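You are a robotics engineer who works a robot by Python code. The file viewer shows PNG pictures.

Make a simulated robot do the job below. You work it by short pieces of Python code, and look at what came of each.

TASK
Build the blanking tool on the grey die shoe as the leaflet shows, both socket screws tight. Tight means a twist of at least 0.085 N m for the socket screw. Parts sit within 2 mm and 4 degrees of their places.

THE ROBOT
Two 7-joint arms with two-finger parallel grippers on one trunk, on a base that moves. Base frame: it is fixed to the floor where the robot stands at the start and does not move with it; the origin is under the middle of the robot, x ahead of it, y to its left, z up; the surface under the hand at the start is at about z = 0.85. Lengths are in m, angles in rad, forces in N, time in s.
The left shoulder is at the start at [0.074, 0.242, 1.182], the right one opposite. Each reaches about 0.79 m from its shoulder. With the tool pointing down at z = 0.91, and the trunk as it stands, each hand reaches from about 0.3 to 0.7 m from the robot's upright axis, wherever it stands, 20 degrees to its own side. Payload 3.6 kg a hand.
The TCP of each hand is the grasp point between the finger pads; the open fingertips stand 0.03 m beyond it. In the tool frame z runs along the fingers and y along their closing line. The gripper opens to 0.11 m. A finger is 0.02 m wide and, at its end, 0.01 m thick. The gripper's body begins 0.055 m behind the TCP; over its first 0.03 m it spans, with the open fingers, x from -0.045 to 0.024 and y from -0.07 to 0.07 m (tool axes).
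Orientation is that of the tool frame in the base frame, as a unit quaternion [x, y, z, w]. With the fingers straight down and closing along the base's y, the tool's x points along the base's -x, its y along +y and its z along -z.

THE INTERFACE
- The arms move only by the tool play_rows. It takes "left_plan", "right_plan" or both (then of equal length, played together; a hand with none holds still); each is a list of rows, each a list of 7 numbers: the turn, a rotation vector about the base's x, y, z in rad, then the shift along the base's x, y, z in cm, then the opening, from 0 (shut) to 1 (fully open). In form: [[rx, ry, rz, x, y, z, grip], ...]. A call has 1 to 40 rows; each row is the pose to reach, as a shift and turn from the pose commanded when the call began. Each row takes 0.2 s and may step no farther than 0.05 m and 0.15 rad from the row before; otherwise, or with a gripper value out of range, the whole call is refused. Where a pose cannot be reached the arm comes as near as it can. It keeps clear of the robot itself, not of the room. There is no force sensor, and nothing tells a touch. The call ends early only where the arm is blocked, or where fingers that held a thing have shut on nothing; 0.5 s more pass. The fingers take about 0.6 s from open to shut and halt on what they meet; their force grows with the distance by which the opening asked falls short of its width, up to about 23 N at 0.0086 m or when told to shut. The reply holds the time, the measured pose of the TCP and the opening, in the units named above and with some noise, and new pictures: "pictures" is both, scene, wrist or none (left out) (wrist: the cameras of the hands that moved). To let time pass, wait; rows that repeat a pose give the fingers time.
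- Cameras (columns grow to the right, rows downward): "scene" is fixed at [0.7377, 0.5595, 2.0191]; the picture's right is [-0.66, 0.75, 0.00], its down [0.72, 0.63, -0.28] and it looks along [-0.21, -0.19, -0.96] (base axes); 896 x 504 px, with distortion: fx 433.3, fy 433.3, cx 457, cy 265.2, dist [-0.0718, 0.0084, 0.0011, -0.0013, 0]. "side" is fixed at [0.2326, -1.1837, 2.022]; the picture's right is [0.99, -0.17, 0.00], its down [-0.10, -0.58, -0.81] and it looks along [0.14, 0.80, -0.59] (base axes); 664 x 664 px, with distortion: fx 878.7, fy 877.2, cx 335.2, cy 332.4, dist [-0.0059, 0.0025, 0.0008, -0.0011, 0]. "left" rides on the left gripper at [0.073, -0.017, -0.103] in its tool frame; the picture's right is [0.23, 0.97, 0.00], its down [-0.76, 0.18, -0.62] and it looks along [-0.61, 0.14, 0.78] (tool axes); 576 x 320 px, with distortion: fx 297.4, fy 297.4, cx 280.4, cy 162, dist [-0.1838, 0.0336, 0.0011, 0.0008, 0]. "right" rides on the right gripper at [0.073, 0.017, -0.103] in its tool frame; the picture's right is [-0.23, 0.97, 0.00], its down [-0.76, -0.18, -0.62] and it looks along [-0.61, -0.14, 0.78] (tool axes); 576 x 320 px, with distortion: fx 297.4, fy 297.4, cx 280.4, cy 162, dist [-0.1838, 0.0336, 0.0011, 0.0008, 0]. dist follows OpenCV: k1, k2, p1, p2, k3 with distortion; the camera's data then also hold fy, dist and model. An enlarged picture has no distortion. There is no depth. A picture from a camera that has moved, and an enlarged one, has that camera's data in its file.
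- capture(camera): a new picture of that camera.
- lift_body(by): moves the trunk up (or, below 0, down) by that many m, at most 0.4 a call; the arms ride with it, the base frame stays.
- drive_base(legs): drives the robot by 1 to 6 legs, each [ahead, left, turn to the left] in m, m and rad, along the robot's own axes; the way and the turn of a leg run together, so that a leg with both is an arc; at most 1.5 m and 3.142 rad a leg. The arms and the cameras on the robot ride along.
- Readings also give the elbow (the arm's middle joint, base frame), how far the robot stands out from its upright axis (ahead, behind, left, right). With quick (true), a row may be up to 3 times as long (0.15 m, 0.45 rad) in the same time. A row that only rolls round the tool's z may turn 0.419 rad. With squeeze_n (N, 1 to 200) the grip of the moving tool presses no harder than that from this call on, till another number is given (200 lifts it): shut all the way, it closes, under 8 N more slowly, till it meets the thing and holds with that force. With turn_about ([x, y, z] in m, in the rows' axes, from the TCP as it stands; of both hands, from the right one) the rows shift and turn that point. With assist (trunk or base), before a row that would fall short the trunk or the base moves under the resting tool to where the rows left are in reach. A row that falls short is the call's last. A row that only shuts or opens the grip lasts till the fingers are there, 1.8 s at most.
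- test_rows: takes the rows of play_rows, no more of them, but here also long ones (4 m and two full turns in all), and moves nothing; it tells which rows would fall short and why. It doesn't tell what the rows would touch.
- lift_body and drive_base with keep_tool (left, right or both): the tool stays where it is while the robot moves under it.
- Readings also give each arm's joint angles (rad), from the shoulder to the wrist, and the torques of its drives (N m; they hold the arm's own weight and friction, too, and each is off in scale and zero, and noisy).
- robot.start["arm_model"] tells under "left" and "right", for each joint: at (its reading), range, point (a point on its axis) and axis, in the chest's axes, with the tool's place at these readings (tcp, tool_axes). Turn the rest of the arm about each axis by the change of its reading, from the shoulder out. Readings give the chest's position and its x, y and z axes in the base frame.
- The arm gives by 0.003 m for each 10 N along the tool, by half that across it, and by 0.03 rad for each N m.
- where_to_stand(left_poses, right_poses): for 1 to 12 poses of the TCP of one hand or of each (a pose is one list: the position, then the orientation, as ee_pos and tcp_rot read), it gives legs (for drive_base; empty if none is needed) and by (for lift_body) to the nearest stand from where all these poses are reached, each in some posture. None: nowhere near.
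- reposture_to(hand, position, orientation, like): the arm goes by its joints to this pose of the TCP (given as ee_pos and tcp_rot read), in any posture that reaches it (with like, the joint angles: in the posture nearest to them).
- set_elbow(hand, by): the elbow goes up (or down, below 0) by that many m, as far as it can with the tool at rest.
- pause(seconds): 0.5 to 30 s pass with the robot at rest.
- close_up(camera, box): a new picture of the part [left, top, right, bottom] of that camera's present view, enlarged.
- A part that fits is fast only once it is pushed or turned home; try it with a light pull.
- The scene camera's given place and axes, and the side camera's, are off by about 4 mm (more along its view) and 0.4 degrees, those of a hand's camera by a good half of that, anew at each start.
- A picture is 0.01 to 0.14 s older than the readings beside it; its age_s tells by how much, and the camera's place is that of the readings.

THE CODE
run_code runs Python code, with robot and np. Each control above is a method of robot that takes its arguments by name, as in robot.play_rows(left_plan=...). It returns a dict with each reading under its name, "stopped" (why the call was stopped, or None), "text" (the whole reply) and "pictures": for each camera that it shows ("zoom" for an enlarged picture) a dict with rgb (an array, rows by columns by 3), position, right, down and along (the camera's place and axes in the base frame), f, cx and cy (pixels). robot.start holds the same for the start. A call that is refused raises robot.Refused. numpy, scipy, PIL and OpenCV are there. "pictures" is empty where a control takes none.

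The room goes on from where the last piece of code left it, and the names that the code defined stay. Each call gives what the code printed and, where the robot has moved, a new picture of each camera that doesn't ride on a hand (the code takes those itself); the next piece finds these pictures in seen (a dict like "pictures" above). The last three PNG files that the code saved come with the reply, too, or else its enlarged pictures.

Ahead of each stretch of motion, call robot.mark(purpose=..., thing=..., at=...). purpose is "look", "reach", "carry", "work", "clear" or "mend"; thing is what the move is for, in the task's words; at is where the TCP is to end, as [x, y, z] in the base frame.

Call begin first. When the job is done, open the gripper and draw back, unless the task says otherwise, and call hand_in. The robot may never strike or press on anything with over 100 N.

Request:
begin()

```text
The code runs in /workdir/runs/start0.
time: 0.0
left_ee_pos: [0.3647, 0.4373, 1.1195]
left_tcp_rot: [-0.001, 1.0, 0.0, 0.0]
left_opening: 0.1099
left_joint angles: [1.456, 1.477, -0.848, 2.0, 2.861, -2.655, 1.667]
left_joint torques: [7.89, 2.99, 5.6, -0.97, 0.0, -0.09, -0.01]
left_elbow: [0.1282, 0.5501, 1.1888]
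right_ee_pos: [0.3474, 0.0262, 1.1941]
right_tcp_rot: [0.0, 1.0, 0.0, -0.001]
right_opening: 0.1101
right_joint angles: [2.447, 0.154, -1.663, 1.733, 2.85, -1.808, 2.082]
right_joint torques: [12.51, 3.43, 5.72, -3.99, 0.14, 0.03, 0.03]
right_elbow: [0.3093, -0.2604, 1.3898]
trunk travel left (down, up): [-0.298, 0.465]
robot x, y, heading: [-0.003, 0.0013, 0.001]
stands out: [0.415, 0.277, 0.616, 0.314]
chest position: [0.0544, 0.0005, 1.1836]
chest axes: [[0.9887, 0.0, -0.1499], [0.0, 1.0, -0.0002], [0.1499, 0.0002, 0.9887]]
at 0 s; pictures: scene, side
```

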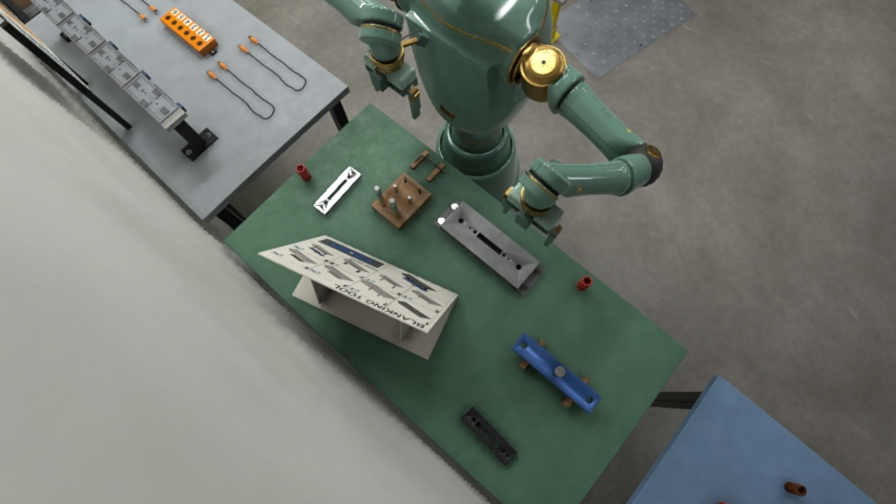

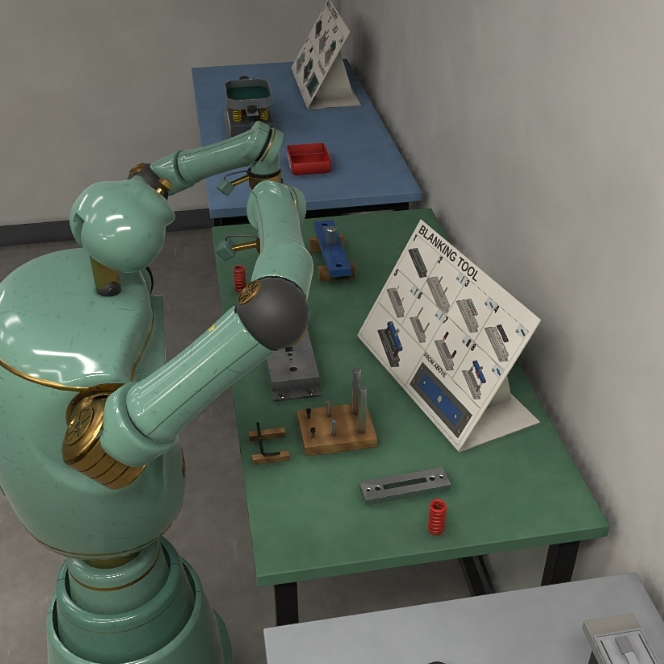

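```python
from PIL import Image
import cv2, json
def save(p,name): Image.fromarray(p['rgb']).save(name)
print(robot.start.keys())
r=robot.close_up(camera='side',box=[350,210,550,460]); print(r['text']); z=r['pictures']['zoom']; print(z['rgb'].shape, {k:v for k,v in z.items() if k!='rgb'})
save(z,'a.png'); leaf_side=z
r=robot.close_up(camera='scene',box=[250,220,470,350]); z=r['pictures']['zoom']; print(z['rgb'].shape); save(z,'b.png'); leaf_scene=z
print(robot.start['arm_model'])
```

```text
dict_keys(['stopped', 'text', 'time', 'left_ee_pos', 'left_tcp_rot', 'left_opening', 'left_joint angles', 'left_joint torques', 'left_elbow', 'right_ee_pos', 'right_tcp_rot', 'right_opening', 'right_joint angles', 'right_joint torques', 'right_elbow', 'trunk travel left (down, up)', 'robot x, y, heading', 'stands out', 'chest position', 'chest axes', 'pictures', 'arm_model'])
2.65 times; it has an f, cx and cy of its own
(664, 664, 3) {'position': array([ 0.2326, -1.1837,  2.022 ]), 'right': array([ 0.9852, -0.1716,  0.    ]), 'down': array([-0.1005, -0.5771, -0.8105]), 'along': array([ 0.1391,  0.7984, -0.5858]), 'f': 2327.8, 'cx': 27.4, 'cy': 325.2, 'age_s': 0.082}
(506, 896, 3)
{'left': {'at': [1.4556, 1.47585, -0.84806, 2.00067, 2.8599, -2.65552, 1.66609], 'range': [[-1.15192, 2.96706], [-0.40143, 2.56563], [-2.56563, 2.56563], [0.03491, 2.51327], [-2.86234, 2.86234], [-2.86234, 2.86234], [-3.00197, 3.00197]], 'point': [[0.0194, 0.1734, 0.0002], [0.0194, 0.2415, 0.0003], [0.0282, 0.3346, -0.0007], [0.0727, 0.55, 0.0136], [0.15, 0.5313, 0.0686], [0.2878, 0.4374, 0.1712], [0.296, 0.4374, 0.1168]], 'axis': [[0.0, -1.0, -0.0002], [0.1145, -0.0002, 0.9934], [-0.0942, -0.9955, 0.0106], [0.5682, -0.0625, -0.8205], [-0.7038, 0.4796, -0.524], [-0.9273, 0.0813, 0.3654], [-0.1498, -0.0003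, 0.9887]], 'slides': [False, False, False, False, False, False, False], 'tcp': [0.3163, 0.4374, -0.0167], 'tool_axes': [[-0.9887, -0.001, -0.1498], [-0.0011, 1.0, 0.0002], [0.1498, 0.0003, -0.9887]]}, 'right': {'at': [2.44608, 0.15376, -1.66347, 1.73276, 2.84942, -1.80746, 2.0827], 'range': [[-1.15192, 2.96706], [-0.40143, 2.56563], [-2.56563, 2.56563], [0.03491, 2.51327], [-2.86234, 2.86234], [-2.86234, 2.86234], [-3.00197, 3.00197]], 'point': [[0.0194, -0.1739, 0.0002], [0.0194, -0.242, 0.0001], [0.0787, -0.2563, 0.0712], [0.2218, -0.2611, 0.2386], [0.2468, -0.1691, 0.2547], [0.2594, 0.0259, 0.242], [0.2677, 0.0259, 0.1876]], 'axis': [[0.0, -1.0, -0.0002], [0.768, 0.0002, -0.6404], [0.6329, -0.1533, 0.7589], [-0.7556, 0.0913, 0.6486], [0.0645, 0.9958, -0.065], [0.8214, 0.4242, -0.3812], [0.1499, 0.0004, -0.9887]], 'slides': [False, False, False, False, False, False, False], 'tcp': [0.2879, 0.026, 0.0542], 'tool_axes': [[-0.9887, 0.0002, -0.1499], [0.0001, 1.0, 0.0004], [0.1499, 0.0004, -0.9887]]}}
at 0 s; pictures: a.png, b.png
```

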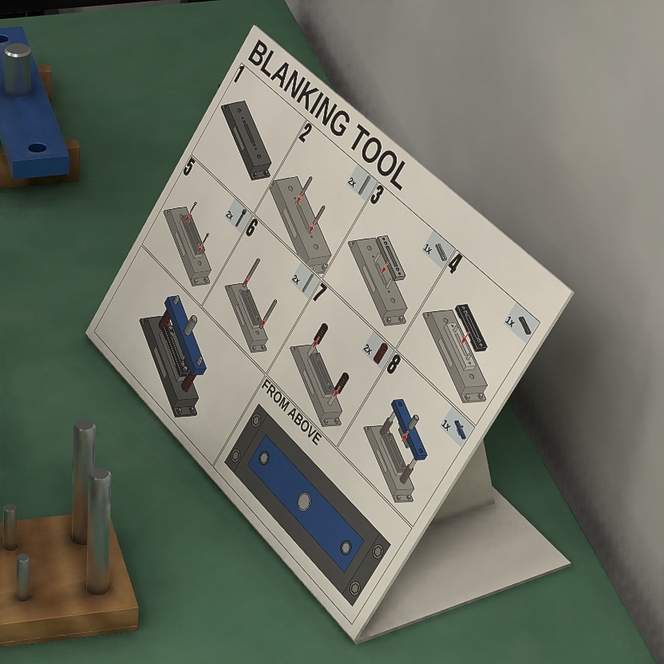

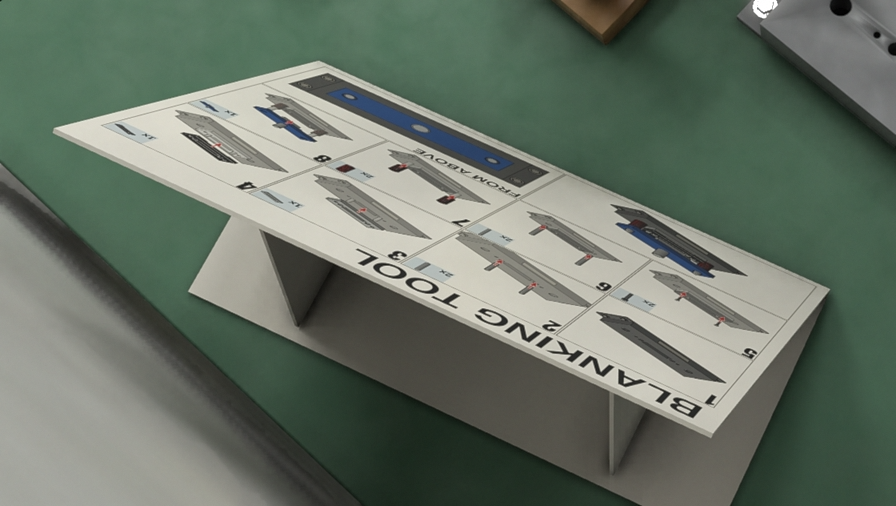

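```python
def ray(p,u,v):
    u=np.asarray(u,float);v=np.asarray(v,float)
    if 'dist' in p and p['dist'] is not None:
        K=np.array([[p['f'],0,p['cx']],[0,p.get('fy',p['f']),p['cy']],[0,0,1]])
        xy=cv2.undistortPoints(np.stack([u,v],-1).reshape(-1,1,2),K,np.array(p['dist'],float)).reshape(u.shape+(2,))
        x,y=xy[...,0],xy[...,1]
    else:
        x=(u-p['cx'])/p['f'];y=(v-p['cy'])/p['f']
    d=x[...,None]*np.array(p['right'])+y[...,None]*np.array(p['down'])+np.array(p['along'])
    return d/np.linalg.norm(d,axis=-1,keepdims=True)
def proj(p,X):
    X=np.asarray(X,float)-p['position']
    x=X@p['right']/(X@p['along']);y=X@p['down']/(X@p['along'])
    if 'dist' in p and p['dist'] is not None:
        k1,k2,p1,p2,k3=p['dist'];r2=x*x+y*y;k=1+k1*r2+k2*r2*r2+k3*r2**3
        x,y=x*k+2*p1*x*y+p2*(r2+2*x*x),y*k+p1*(r2+2*y*y)+2*p2*x*y
    return np.stack([p['cx']+p['f']*x,p['cy']+p.get('fy',p['f'])*y],-1)
def onz(p,u,v,z):
    d=ray(p,u,v);t=(z-p['position'][2])/d[...,2];return p['position']+d*np.asarray(t)[...,None]
def tri(*obs):
    A=np.zeros((3,3));b=np.zeros(3)
    for p,u,v in obs:
        d=ray(p,u,v);M=np.eye(3)-np.outer(d,d);A+=M;b+=M@p['position']
    X=np.linalg.solve(A,b)
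    res=[np.linalg.norm(np.cross(X-p['position'],ray(p,u,v))) for p,u,v in obs]
    return X,np.round(np.array(res)*1000,2)
def zoom(cam,box): return robot.close_up(camera=cam,box=[int(b) for b in box])['pictures']['zoom']
np.set_printoptions(precision=4,suppress=True,linewidth=160)
TL=tri((leaf_side,253,26),(leaf_scene,710,436));TR=tri((leaf_side,571,291),(leaf_scene,54,129))
BL=tri((leaf_side,86,334),(leaf_scene,829,289));BR=tri((leaf_side,356,640),(leaf_scene,319,61))
print(TL,TR,BL,BR)
TL,TR,BL,BR=[c[0] for c in (TL,TR,BL,BR)]
W,H=1800,1250
s,t=np.meshgrid(np.linspace(-.02,1.02,W),np.linspace(-.02,1.02,H))
P=(TL*(1-s[...,None])+TR*s[...,None])*(1-t[...,None])+(BL*(1-s[...,None])+BR*s[...,None])*t[...,None]
def mosaic(P,tiles):
    out=np.zeros(P.shape[:2]+(3,));n=np.zeros(P.shape[:2])
    for z in tiles:
        uv=proj(z,P).astype(np.float32);h,w=z['rgb'].shape[:2]
        m=(uv[...,0]>1)&(uv[...,0]<w-2)&(uv[...,1]>1)&(uv[...,1]<h-2)
        out+=cv2.remap(z['rgb'],uv[...,0],uv[...,1],cv2.INTER_CUBIC)*m[...,None];n+=m
    return (out/np.maximum(n,1)[...,None]).astype(np.uint8)
tiles=[zoom('side',[x,y,x+110,y+110]) for x in (350,440) for y in (210,280,350)]
im=mosaic(P,tiles)
Image.fromarray(im[100:850,:920]).save('a.png');Image.fromarray(im[100:850,880:]).save('b.png')
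L=robot.capture(camera='left')['pictures']['left'];R_=robot.capture(camera='right')['pictures']['right']
print({k:v for k,v in L.items() if k!='rgb'})
Image.fromarray(np.vstack([cv2.resize(im[800:],(1152,288),interpolation=cv2.INTER_AREA),np.hstack([L['rgb'],R_['rgb']])])).save('c.png')
```

```text
(array([0.6943, 0.432 , 1.1138]), array([5.23, 5.23])) (array([0.8134, 0.0297, 1.1137]), array([5.34, 5.34])) (array([0.5493, 0.3886, 0.8554]), array([7.93, 7.93])) (array([ 0.6694, -0.0134,  0.8544]), array([7.55, 7.55]))
{'position': array([0.2911, 0.4204, 1.2231]), 'right': array([-0.2291,  0.9734, -0.0005]), 'down': array([0.7611, 0.1795, 0.6232]), 'along': array([ 0.6068,  0.1424, -0.7821]), 'f': 297.4, 'cx': 280.4, 'cy': 162.0, 'fy': 297.4, 'dist': array([-0.1838,  0.0336,  0.0011,  0.0008,  0.    ]), 'model': 'radial', 'age_s': 0.013}
at 0 s; pictures: a.png, b.png, c.png
```

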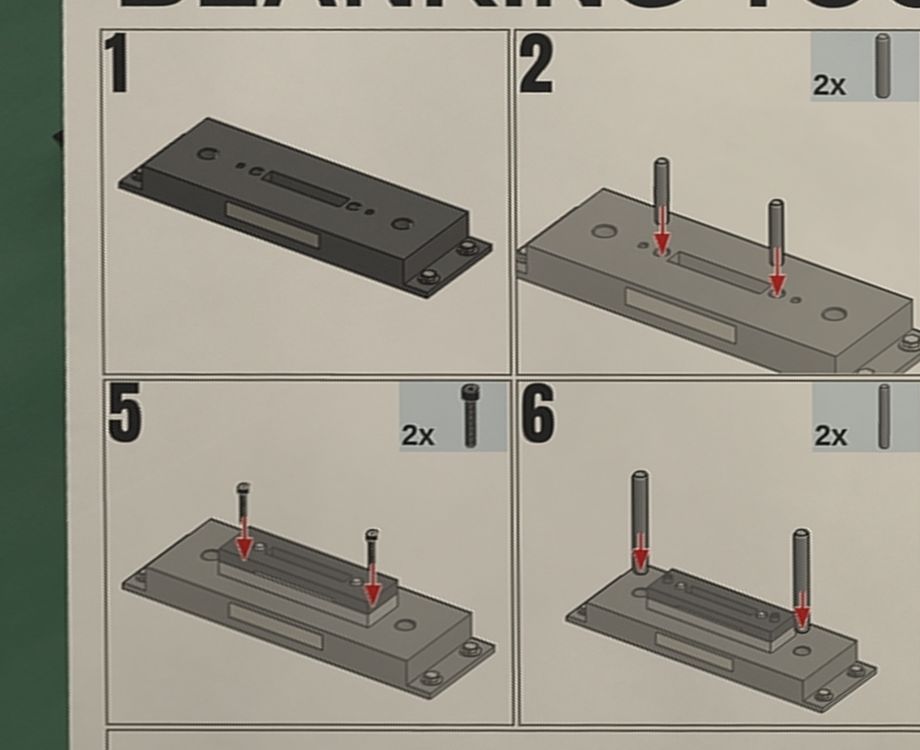

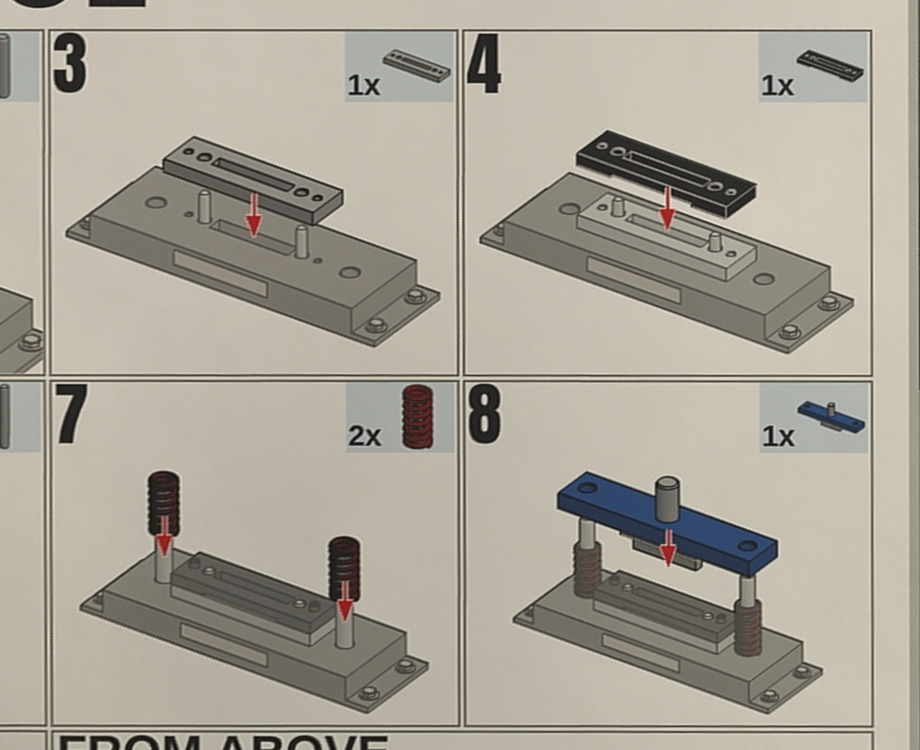

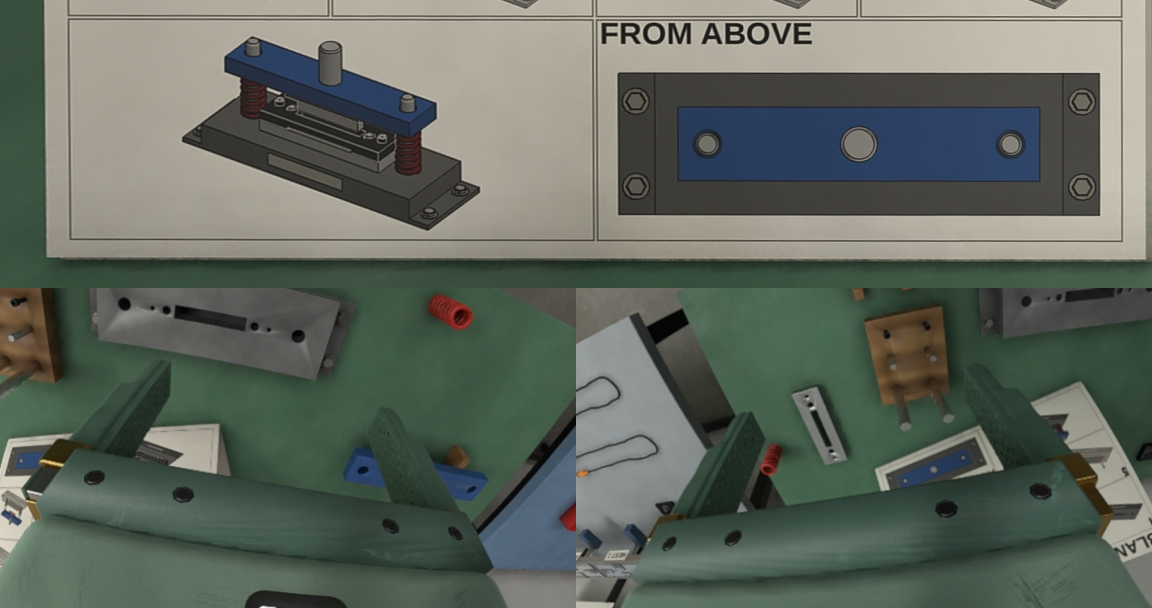

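```python
Z={}
Z['s_rack']=zoom('side',[280,355,390,465]);Z['s_key']=zoom('side',[230,400,320,490]);Z['s_shoe']=zoom('side',[240,310,350,420])
Z['c_rack']=zoom('scene',[330,145,480,229]);Z['c_shoe']=zoom('scene',[400,195,580,297])
Image.fromarray(np.hstack([Z['s_rack']['rgb'],Z['s_key']['rgb']])).save('a.png')
save(Z['c_rack'],'b.png');save(Z['c_shoe'],'c.png')
```

```text
at 0 s; pictures: a.png, b.png, c.png
```

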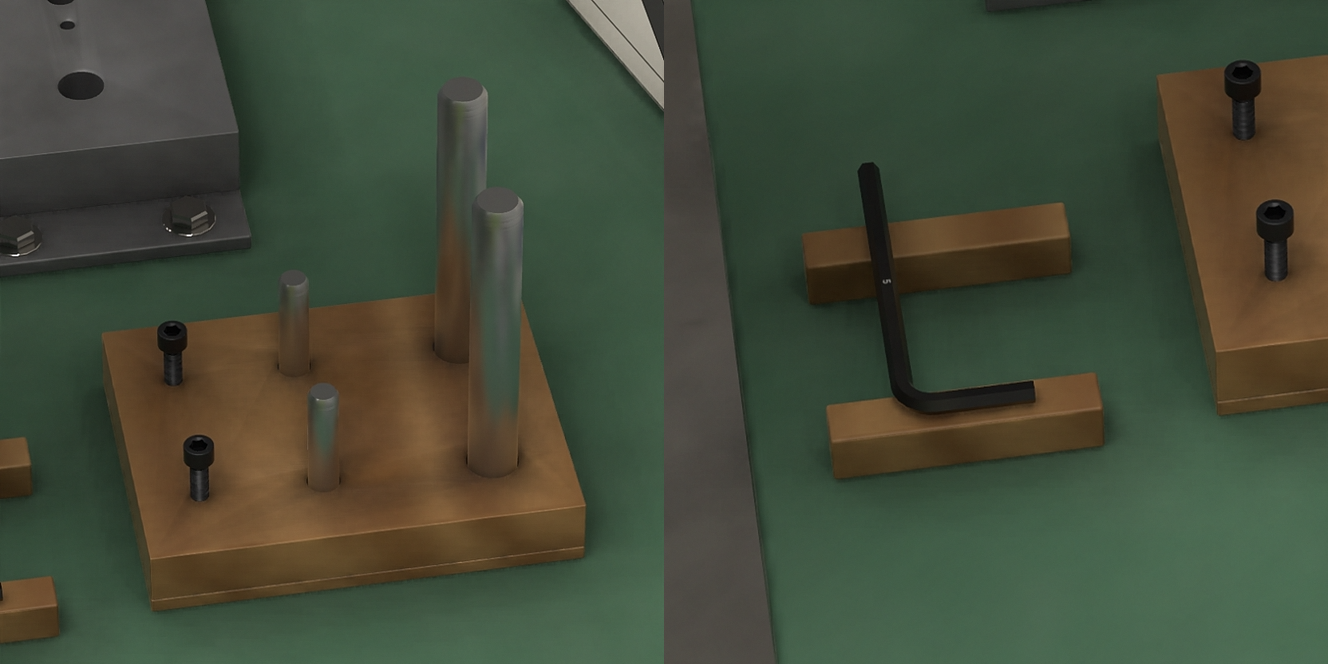

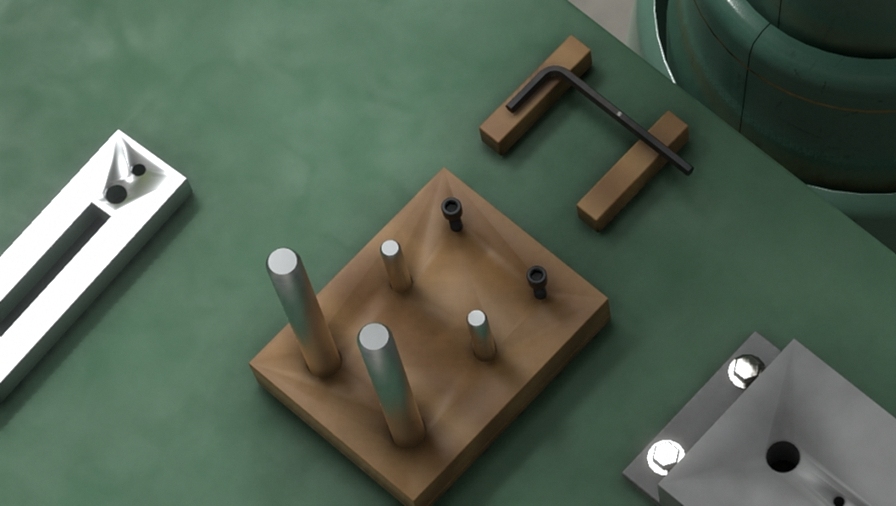

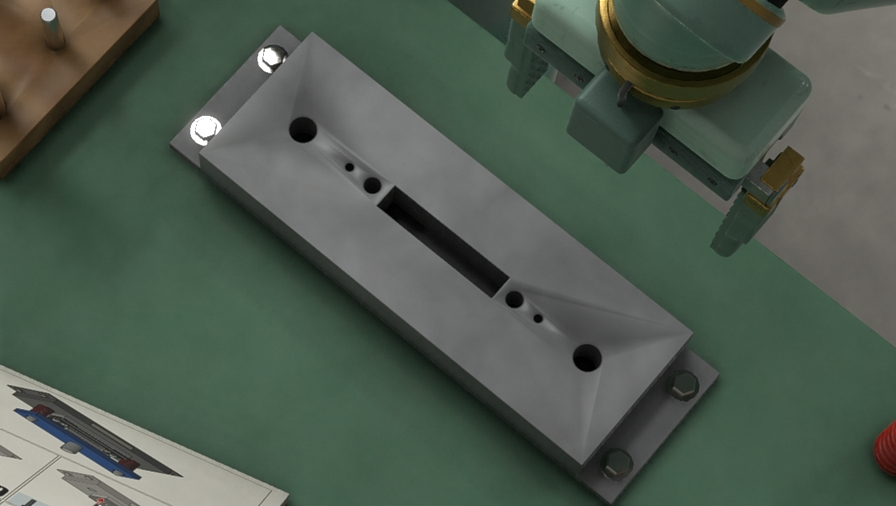

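```python
Z['s_die']=zoom('side',[350,440,460,550]);Z['s_blue']=zoom('side',[280,195,390,305])
Z['c_die']=zoom('scene',[250,145,400,229]);Z['c_blue']=zoom('scene',[480,330,630,414]);Z['c_str']=zoom('scene',[415,395,565,479]);Z['c_spr']=zoom('scene',[490,240,640,324])
Image.fromarray(np.hstack([Z['s_die']['rgb'],Z['s_blue']['rgb']])).save('a.png')
Image.fromarray(np.vstack([Z['c_die']['rgb'],Z['c_blue']['rgb']])).save('b.png')
Image.fromarray(np.vstack([Z['c_str']['rgb'],Z['c_spr']['rgb']])).save('c.png')
```

```text
at 0 s; pictures: a.png, b.png, c.png
```

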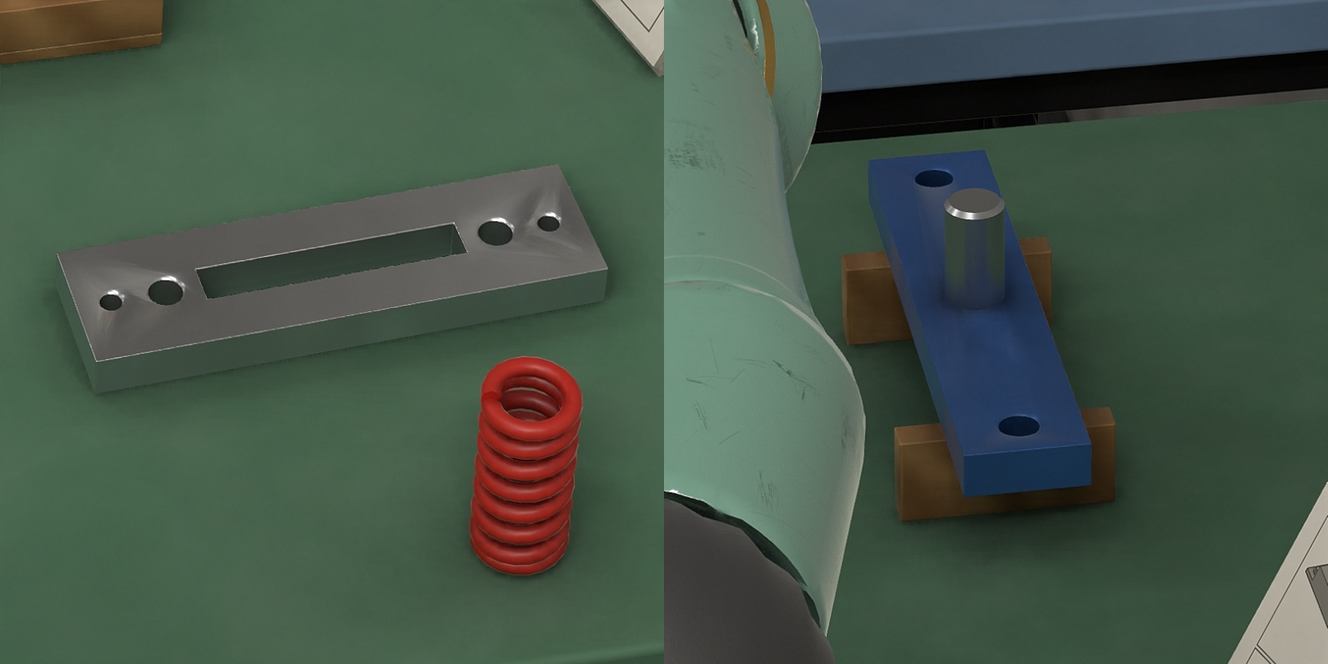

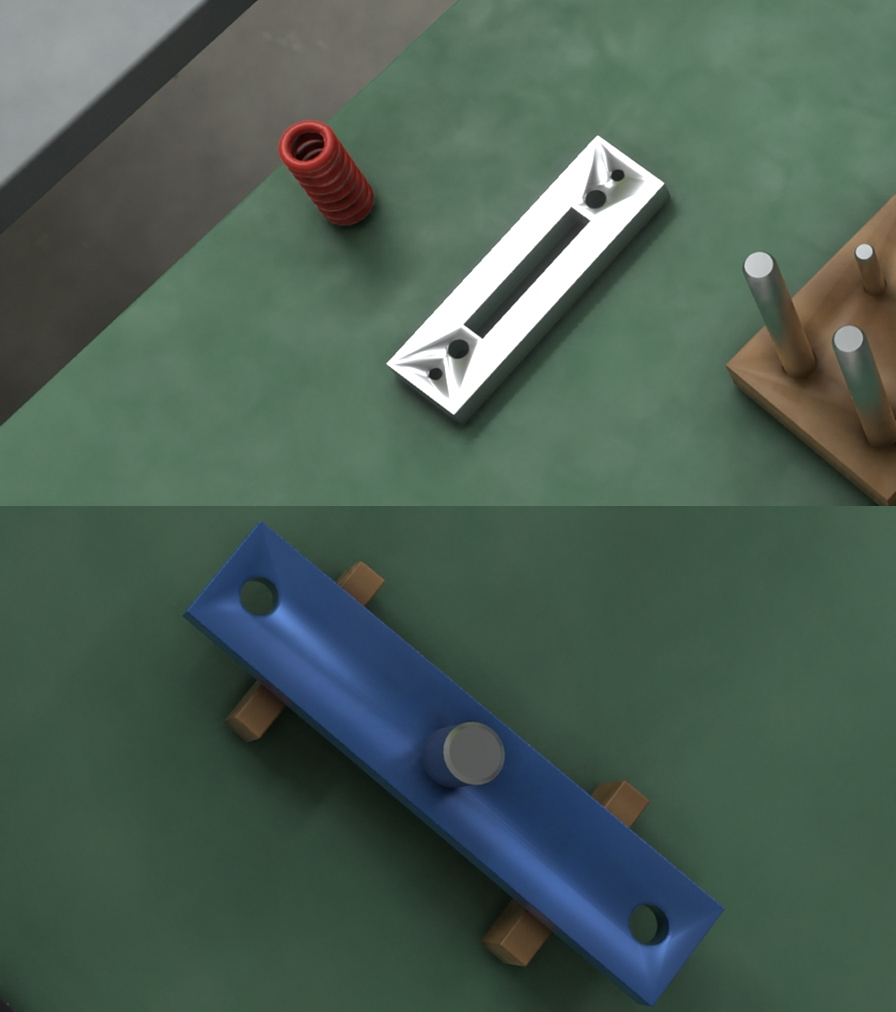

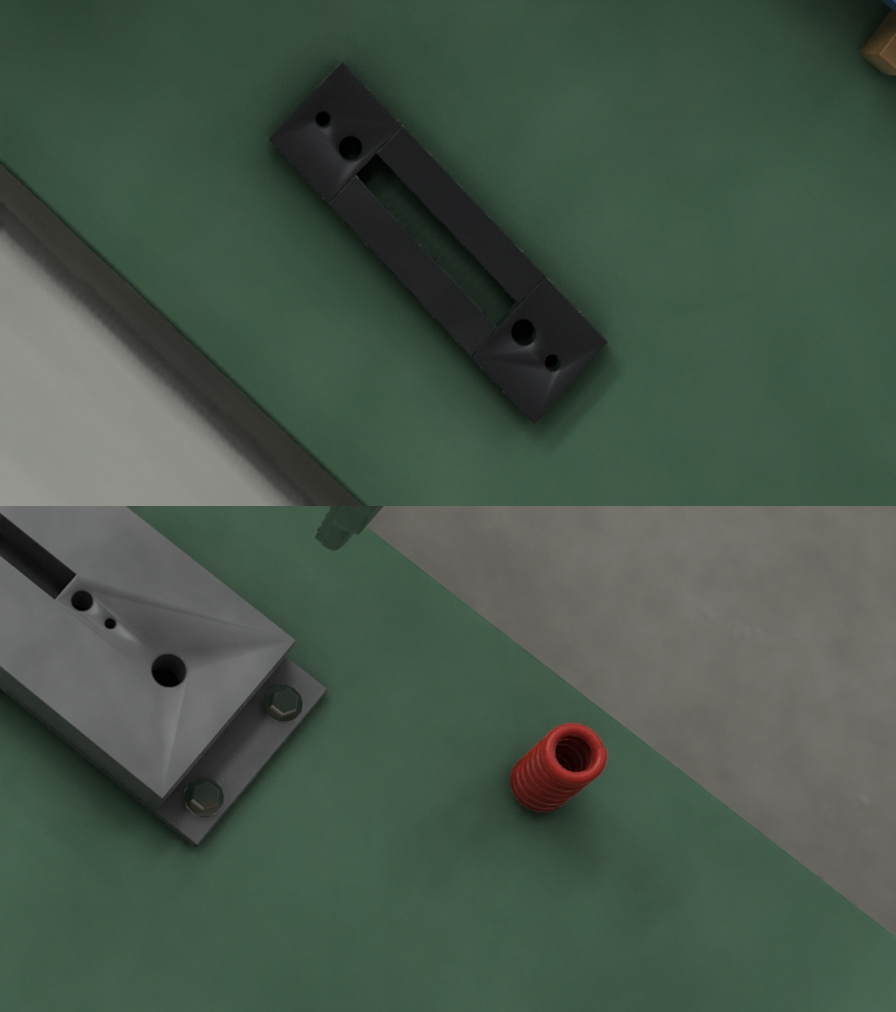

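```python
from scipy.spatial.transform import Rotation as Rot
for i in range(4):
    r=robot.capture(camera='right');p=r['pictures']['right'];print(r.keys() if i==0 else '',p['position'],p['right'],p['along'])
Z['r0_rack']=zoom('right',[250,15,450,150]);Z['r0_shoe']=zoom('right',[396,0,576,100]);Z['r0_die']=zoom('right',[150,90,330,190])
Z['l0_shoeA']=zoom('left',[80,0,224,80]);Z['l0_shoeB']=zoom('left',[220,5,380,94])
print({k:v for k,v in Z['r0_rack'].items() if k!='rgb'},Z['r0_rack']['rgb'].shape,Z['r0_shoe']['rgb'].shape)
def sheet(keys,name,cols=2):
    ims=[Z[k]['rgb'] if isinstance(k,str) else k for k in keys]
    h=max(i.shape[0] for i in ims);w=max(i.shape[1] for i in ims)
    rows=(len(ims)+cols-1)//cols
    out=np.zeros((rows*h,cols*w,3),np.uint8)
    for n,i in enumerate(ims): out[(n//cols)*h:(n//cols)*h+i.shape[0],(n%cols)*w:(n%cols)*w+i.shape[1]]=i
    Image.fromarray(out).save(name);print(name,'cell',w,h)
sheet(['r0_rack','r0_shoe','r0_die','l0_shoeA','l0_shoeB'],'a.png')
save(Z['s_shoe'],'b.png')
```

```text
dict_keys(['stopped', 'text', 'taken', 'pictures']) [0.2758 0.0434 1.2976] [ 0.2265  0.974  -0.0002] [ 0.6061 -0.141  -0.7827]
 [0.2758 0.0434 1.2976] [ 0.2265  0.974  -0.0002] [ 0.6061 -0.141  -0.7827]
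 [0.2758 0.0434 1.2976] [ 0.2265  0.974  -0.0002] [ 0.6061 -0.141  -0.7827]
 [0.2758 0.0434 1.2976] [ 0.2265  0.974  -0.0002] [ 0.6061 -0.141  -0.7827]
{'position': array([0.2758, 0.0434, 1.2976]), 'right': array([ 0.2265,  0.974 , -0.0002]), 'down': array([ 0.7625, -0.1771,  0.6224]), 'along': array([ 0.6061, -0.141 , -0.7827]), 'f': 615.4, 'cx': 122.7, 'cy': 344.7, 'age_s': 0.018} (320, 576, 3) (320, 576, 3)
a.png cell 576 320
at 0 s; pictures: a.png, b.png
```

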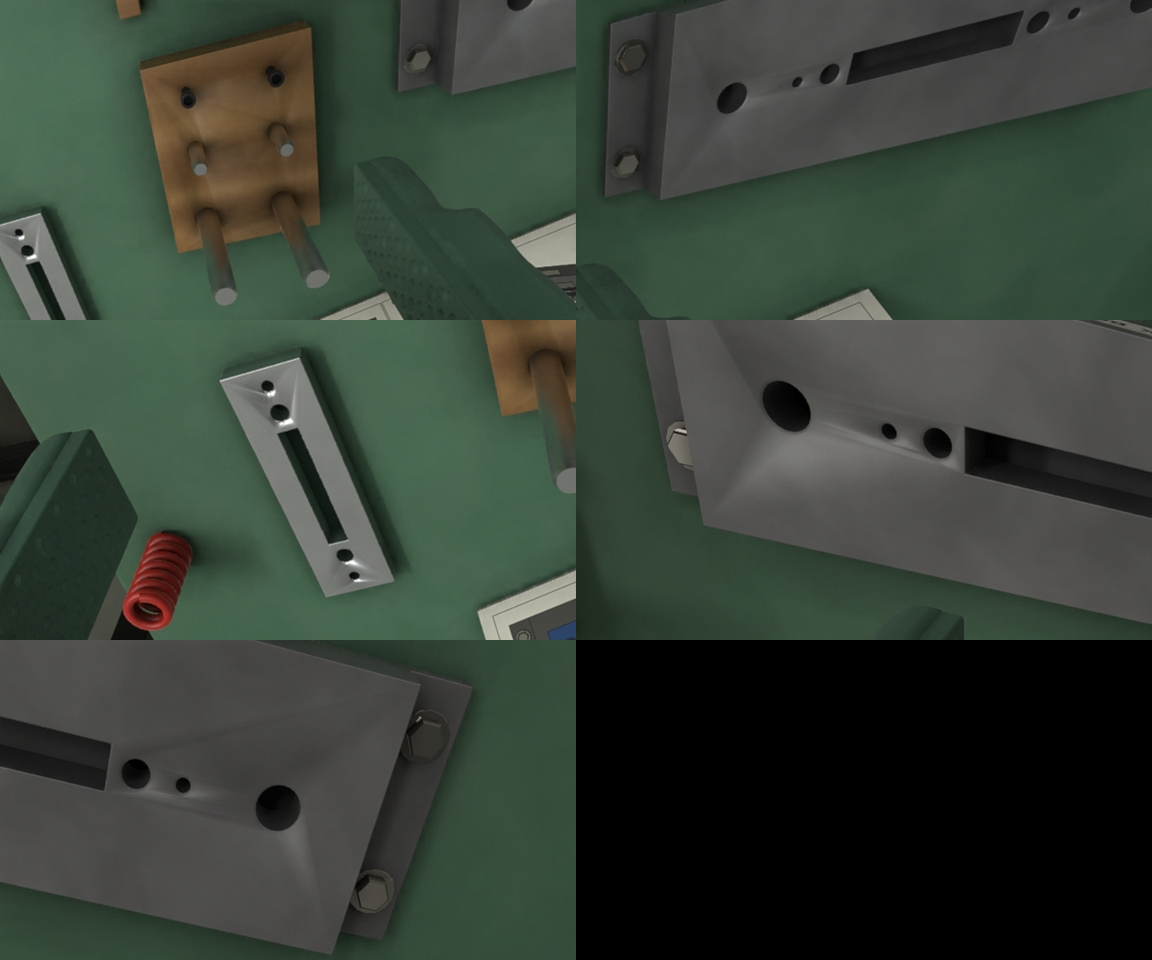

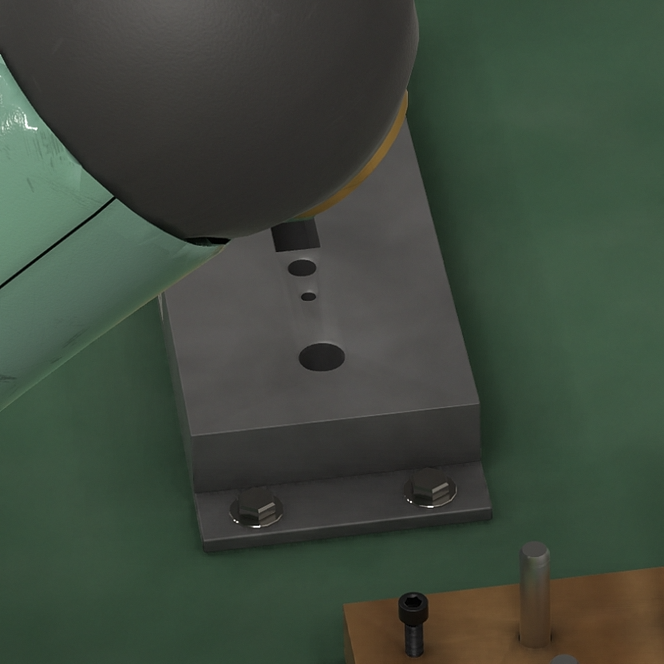

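```python
from scipy.optimize import least_squares
OBS=[]
def add(key,off=(0,0),**kw):
    for n,(u,v) in kw.items():
        OBS[:]=[o for o in OBS if not(o[0]==key and o[1]==n)]
        OBS.append((key,n,u-off[0],v-off[1]))
CAM={'s':'side','c':'scene','l':'left','r':'right'}
add('s_rack',scrL=(172,328),scrR=(198.5,443),dowL=(293.5,276),dowR=(323.5,390),pilL=(462.5,89),pilR=(498,200),PR=(81,85),SR=(67.5,25),cRF=(238,131),kLN=(103,333),kRN=(149,559),kRF=(585,505))
add('s_shoe',PR=(322,356.5),SR=(308.5,296.5),DR=(302,267),cRN=(191,435.5),cRF=(479.5,402.5))
add('c_rack',scrR=(451.5,206.5),scrL=(537,274.5),dowR=(390.5,247.5),dowL=(477,317.5),pilR=(283,261.5),pilL=(374.5,336.5),kRN=(445,168),kLN=(608,298),kRF=(249,364),keyT=(690,169.5),keyS=(510,107),key5=(619,114))
add('s_key',(664,0),keyT=(868,168),keyS=(1034,392),key5=(887,281))
add('c_shoe',PR=(303,129.5),SR=(349.5,167),DR=(372.5,185.5),DL=(514.5,299),SL=(538,318.5),PL=(587,357.5),cRN=(313,31.5),cRF=(199.5,153),cLN=(692.5,333),cLF=(582.5,465))
add('r0_rack',scrR=(188.5,100.5),scrL=(277,79),dowR=(200.5,169.5),dowL=(286.5,149.5),pilR=(226,296.5),pilL=(318,279),kRN=(141,70),kLN=(311,28),kRF=(178,253))
add('r0_shoe',(576,0),PR=(732,97.5),SR=(797,82),DR=(829.5,73.5),DL=(1038.5,22),SL=(1074,13.5),cRN=(676,14.5),cRF=(660.5,199))
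add('l0_shoeA',(576,320),PR=(786.5,406),SR=(889,431),DR=(937.5,442.5),cRF=(703.5,524.5))
add('l0_shoeB',(0,640),DL=(136,773.5),SL=(183,785),PL=(278,807.5),cLN=(420,684.5),cLF=(331.5,953.5))
add('r0_die',(0,320),dS1=(267.5,386),dD1=(279.5,412.5),dD2=(345,555),dS2=(354,575.5),sprR=(148,612))
add('s_die',dS1=(111,301.5),dD1=(165.5,291.5),dD2=(495.5,232.5),dS2=(549,223),sprR=(531,391))
add('c_die',dS1=(617.5,175),dD1=(595.5,199),dD2=(458.5,348.5),dS2=(435.5,373.5),sprR=(307.5,144))
add('s_blue',(664,0),bL=(934,178),bR=(1019,425.5),shank=(974.5,201))
add('c_blue',(0,506),bR=(259,596.5),bL=(649,924.5),shank=(474.5,753))
CAL={k:np.zeros(6) for k in 'sclr'}
def fix(p,c):
    if isinstance(c,str): c=CAL[c[0] if c!='scene' else 'c']
    R=np.stack([p['right'],p['down'],p['along']],1);U,_,Vt=np.linalg.svd(R);R=U@Vt
    R2=R@Rot.from_rotvec(c[3:]).as_matrix()
    q=dict(p);q['position']=p['position']+R@c[:3];q['right'],q['down'],q['along']=R2.T
    return q
def C(key): return fix(Z[key],CAL[key[0]])
LM={}
EXTRA=[]
def bundle(verbose=True):
    names=sorted({o[1] for o in OBS if len({q[0].split('_')[0] for q in OBS if q[1]==o[1]})>1})
    ob=[o for o in OBS if o[1] in names]
    views=sorted({o[0].split('_')[0] for o in ob if o[0][0] in 'lr'})
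    X0=[tri(*[(C(o[0]),o[2],o[3]) for o in ob if o[1]==n])[0] for n in names]
    keys=sorted({o[0] for o in ob})
    G={k:([names.index(o[1]) for o in ob if o[0]==k],np.array([o[2:] for o in ob if o[0]==k])) for k in keys}
    nv=len(views)
    def res(x,det=False):
        cal={k:x[6*i:6*i+6] for i,k in enumerate('sclr')};V=x[24:24+6*nv].reshape(-1,6);X=x[24+6*nv:].reshape(-1,3);out=[];D={}
        for k in keys:
            c=cal[k[0]]+(V[views.index(k.split('_')[0])] if k[0] in 'lr' else 0)
            p=fix(Z[k],c);idx,uv=G[k]
            e=proj(p,X[idx])-uv;D[k]=e;out.append(e.ravel()/0.8)
        if det: return D
        for k in 'sc': out.append(cal[k]/np.array([.003,.003,.006,.005,.005,.005]))
        for k in 'lr': out.append(cal[k]/np.array([.0017,.0017,.003,.003,.003,.003]))
        out.append((V/np.array([.0002]*3+[.0007]*3)).ravel())
        Ld=dict(zip(names,X))
        for grp in (['PR','SR','DR','DL','SL','PL','cRN','cRF','cLN','cLF'],['dS1','dD1','dD2','dS2'],['bL','bR'],['pilL','pilR'],['dowL','dowR'],['kRN','kLN','kRF']):
            zz=np.array([Ld[g][2] for g in grp if g in Ld]);out.append((zz-zz.mean())/.0001)
        for f in EXTRA: out.append(np.atleast_1d(f(cal,Ld)))
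        return np.concatenate(out)
    x0=np.concatenate([CAL[k] for k in 'sclr']+[np.zeros(6*nv)]+X0)
    s=least_squares(res,x0,x_scale=.001,loss='soft_l1',f_scale=2)
    sd=np.sqrt(np.diag(np.linalg.inv(s.jac.T@s.jac)))
    for i,k in enumerate('sclr'):
        CAL[k]=s.x[6*i:6*i+6];print(k,CAL[k]*1000,'+-',np.round(sd[6*i:6*i+6]*1000,1))
    for i,n in enumerate(names):
        LM[n]=s.x[24+6*nv+3*i:][:3]
        if verbose is True or (verbose and n in verbose): print(n,LM[n],np.round(sd[24+6*nv+3*i:][:3]*1000,1))
    print({k:round(float(np.abs(e).max()),1) for k,e in res(s.x,True).items()})
    global VW
    VW={v:s.x[24+6*i:30+6*i] for i,v in enumerate(views)}
bundle()
d=lambda a,b:round(float(np.linalg.norm(LM[a]-LM[b])*1000),2)
print(d('PR','PL'),d('DR','DL'),d('SR','SL'),d('dD1','dD2'),d('dS1','dS2'),d('bL','bR'))
```

```text
s [ 0.8449  0.0271  0.9708 -0.54   -2.7202  0.018 ] +- [2.5 2.3 4.8 1.3 1.4 1.8]
c [-1.3093  1.8381  3.7473 -4.2771 -6.1536  4.2954] +- [2.3 2.5 3.1 2.1 1.9 1.7]
l [ 0.3109  1.4927 -2.0454 -0.4766  3.1363 -1.4861] +- [1.5 1.5 2.  2.8 2.8 2. ]
r [-0.8099 -1.7814 -0.5261  2.9288 -3.7619  0.2388] +- [1.4 1.5 1.8 2.2 2.  1.6]
DL [0.3898 0.4144 0.8793] [1.7 1.6 2.3]
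DR [0.3903 0.3105 0.8792] [1.7 1.4 2.3]
PL [0.3895 0.4662 0.8793] [1.8 1.7 2.3]
PR [0.3905 0.2586 0.8792] [1.7 1.4 2.3]
SL [0.3898 0.4313 0.8793] [1.7 1.6 2.3]
SR [0.3904 0.2934 0.8792] [1.7 1.4 2.3]
bL [0.5478 0.8167 0.9053] [2.2 2.6 2.6]
bR [0.549  0.6089 0.9053] [2.  2.  2.6]
cLF [0.4389 0.5023 0.8793] [1.8 1.8 2.3]
cLN [0.34   0.5015 0.8793] [1.8 1.8 2.3]
cRF [0.4404 0.2234 0.8793] [1.7 1.4 2.3]
cRN [0.3409 0.2227 0.8793] [1.6 1.4 2.3]
dD1 [ 0.4973 -0.0901  0.8609] [1.7 1.7 2.3]
dD2 [ 0.6011 -0.0832  0.8609] [1.9 1.7 2.3]
dS1 [ 0.4804 -0.0913  0.8609] [1.7 1.7 2.3]
dS2 [ 0.6181 -0.0821  0.8609] [1.9 1.7 2.3]
dowL [0.4411 0.1111 0.9081] [1.7 1.4 2.2]
dowR [0.4415 0.055  0.9081] [1.7 1.4 2.2]
kLN [0.3816 0.1373 0.8703] [1.6 1.4 2.3]
kRF [0.5214 0.0288 0.8703] [1.8 1.5 2.3]
kRN [0.3815 0.0283 0.8702] [1.6 1.5 2.3]
key5 [0.3014 0.0724 0.8669] [1.6 1.5 2.3]
keyS [0.3343 0.0271 0.8645] [1.6 1.5 2.3]
keyT [0.3009 0.1191 0.8653] [1.6 1.4 2.3]
pilL [0.4962 0.1114 0.9777] [1.7 1.4 2. ]
pilR [0.4965 0.0554 0.9777] [1.7 1.4 2. ]
scrL [0.4012 0.111  0.8921] [1.6 1.4 2.2]
scrR [0.4015 0.0551 0.8918] [1.6 1.4 2.2]
shank [0.5484 0.7127 0.951 ] [2.  2.2 2.5]
sprR [ 0.5795 -0.1911  0.9096] [1.8 1.8 2.2]
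{'c_blue': 0.2, 'c_die': 0.4, 'c_rack': 0.9, 'c_shoe': 0.6, 'l0_shoeA': 1.1, 'l0_shoeB': 0.5, 'r0_die': 0.4, 'r0_rack': 0.6, 'r0_shoe': 0.8, 's_blue': 0.2, 's_die': 0.3, 's_key': 0.5, 's_rack': 0.7, 's_shoe': 0.6}
207.56 103.85 137.89 104.03 138.05 207.75
at 0 s; pictures: none, as the robot has not moved
```

```python
TZ=0.8491
for n,uv in dict(tS1=(323,119),tD1=(350,147.5),tD2=(523.5,332),tS2=(552,362)).items():
    LM[n]=onz(C('c_str'),*uv,0.861);print(n,LM[n])
print(d('tS1','tS2'))
LM['sprL']=onz(C('c_spr'),576,753-506,0.9096);print(LM['sprL'])
print('table edge',onz(C('c_spr'),400,552-506,TZ),onz(C('c_spr'),880,922-506,TZ))
ls,lc=fix(leaf_side,CAL['s']),fix(leaf_scene,CAL['c'])
print(tri((ls,253,26),(lc,710,436)),tri((ls,571,291),(lc,54,129)),tri((ls,86,334),(lc,829,289)),tri((ls,356,640),(lc,319,61)))
R0=Rot.from_quat([0,1,0,0])
def ori(yaw_deg): return Rot.from_euler('z',yaw_deg,degrees=True)*R0
def pose(p,yaw): return [float(x) for x in p]+[float(x) for x in ori(yaw).as_quat()]
strc=(LM['tD1']+LM['tD2'])/2
Rp=[pose([.441,.055,.92],0),pose([.39,.466,1.0],0),pose([.39,.431,.93],0),pose([.55,-.087,.882],0),pose([.58,-.19,.91],0),pose([.39,.362,.91],90)]
Lp=[pose([strc[0],strc[1],.882],-90),pose([.39,.362,.92],-90),pose([.548,.713,.93],-90),pose(list(LM['sprL'][:2])+[.91],0)]
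for a,b in ((None,Rp),(Lp[:1],None),(Lp[:2],None),(Lp,None),(Lp[1:],Rp),(Lp,Rp)):
    kw={}
    if a: kw['left_poses']=a
    if b: kw['right_poses']=b
    print(robot.where_to_stand(**kw)['text'])
Z['s_base']=zoom('side',[0,330,334,664]);save(Z['s_base'],'a.png')
Z['c_base']=zoom('scene',[340,40,640,220]);save(Z['c_base'],'b.png')
```

```text
tS1 [0.7704 0.6166 0.861 ]
tD1 [0.7715 0.6331 0.861 ]
tD2 [0.7792 0.7371 0.861 ]
tS2 [0.7803 0.7538 0.861 ]
137.57
[0.3093 0.6302 0.9096]
table edge [0.2607 0.5106 0.8491] [0.2587 0.7878 0.8491]
(array([0.6964, 0.4315, 1.112 ]), array([1.31, 1.31])) (array([0.8153, 0.0299, 1.1131]), array([0.19, 0.19])) (array([0.5523, 0.388 , 0.8526]), array([0.15, 0.15])) (array([ 0.6724, -0.0136,  0.853 ]), array([0.81, 0.81]))
legs: [[0.075, 0.225, 0.0], [0.0, 0.0, 0.262]]
by: 0.0
legs: [[0.15, 0.375, 0.0], [0.0, 0.0, -0.524]]
by: 0.0
legs: [[0.15, 0.525, 0.0], [0.0, 0.0, -0.524]]
by: 0.0
legs: [[0.075, 0.6, 0.0], [0.0, 0.0, -1.047]]
by: 0.2
legs: [[0.15, 0.3, 0.0], [0.0, 0.0, 0.262]]
by: 0.1
legs: None
by: None
at 0 s; pictures: scene, side, a.png, b.png
```

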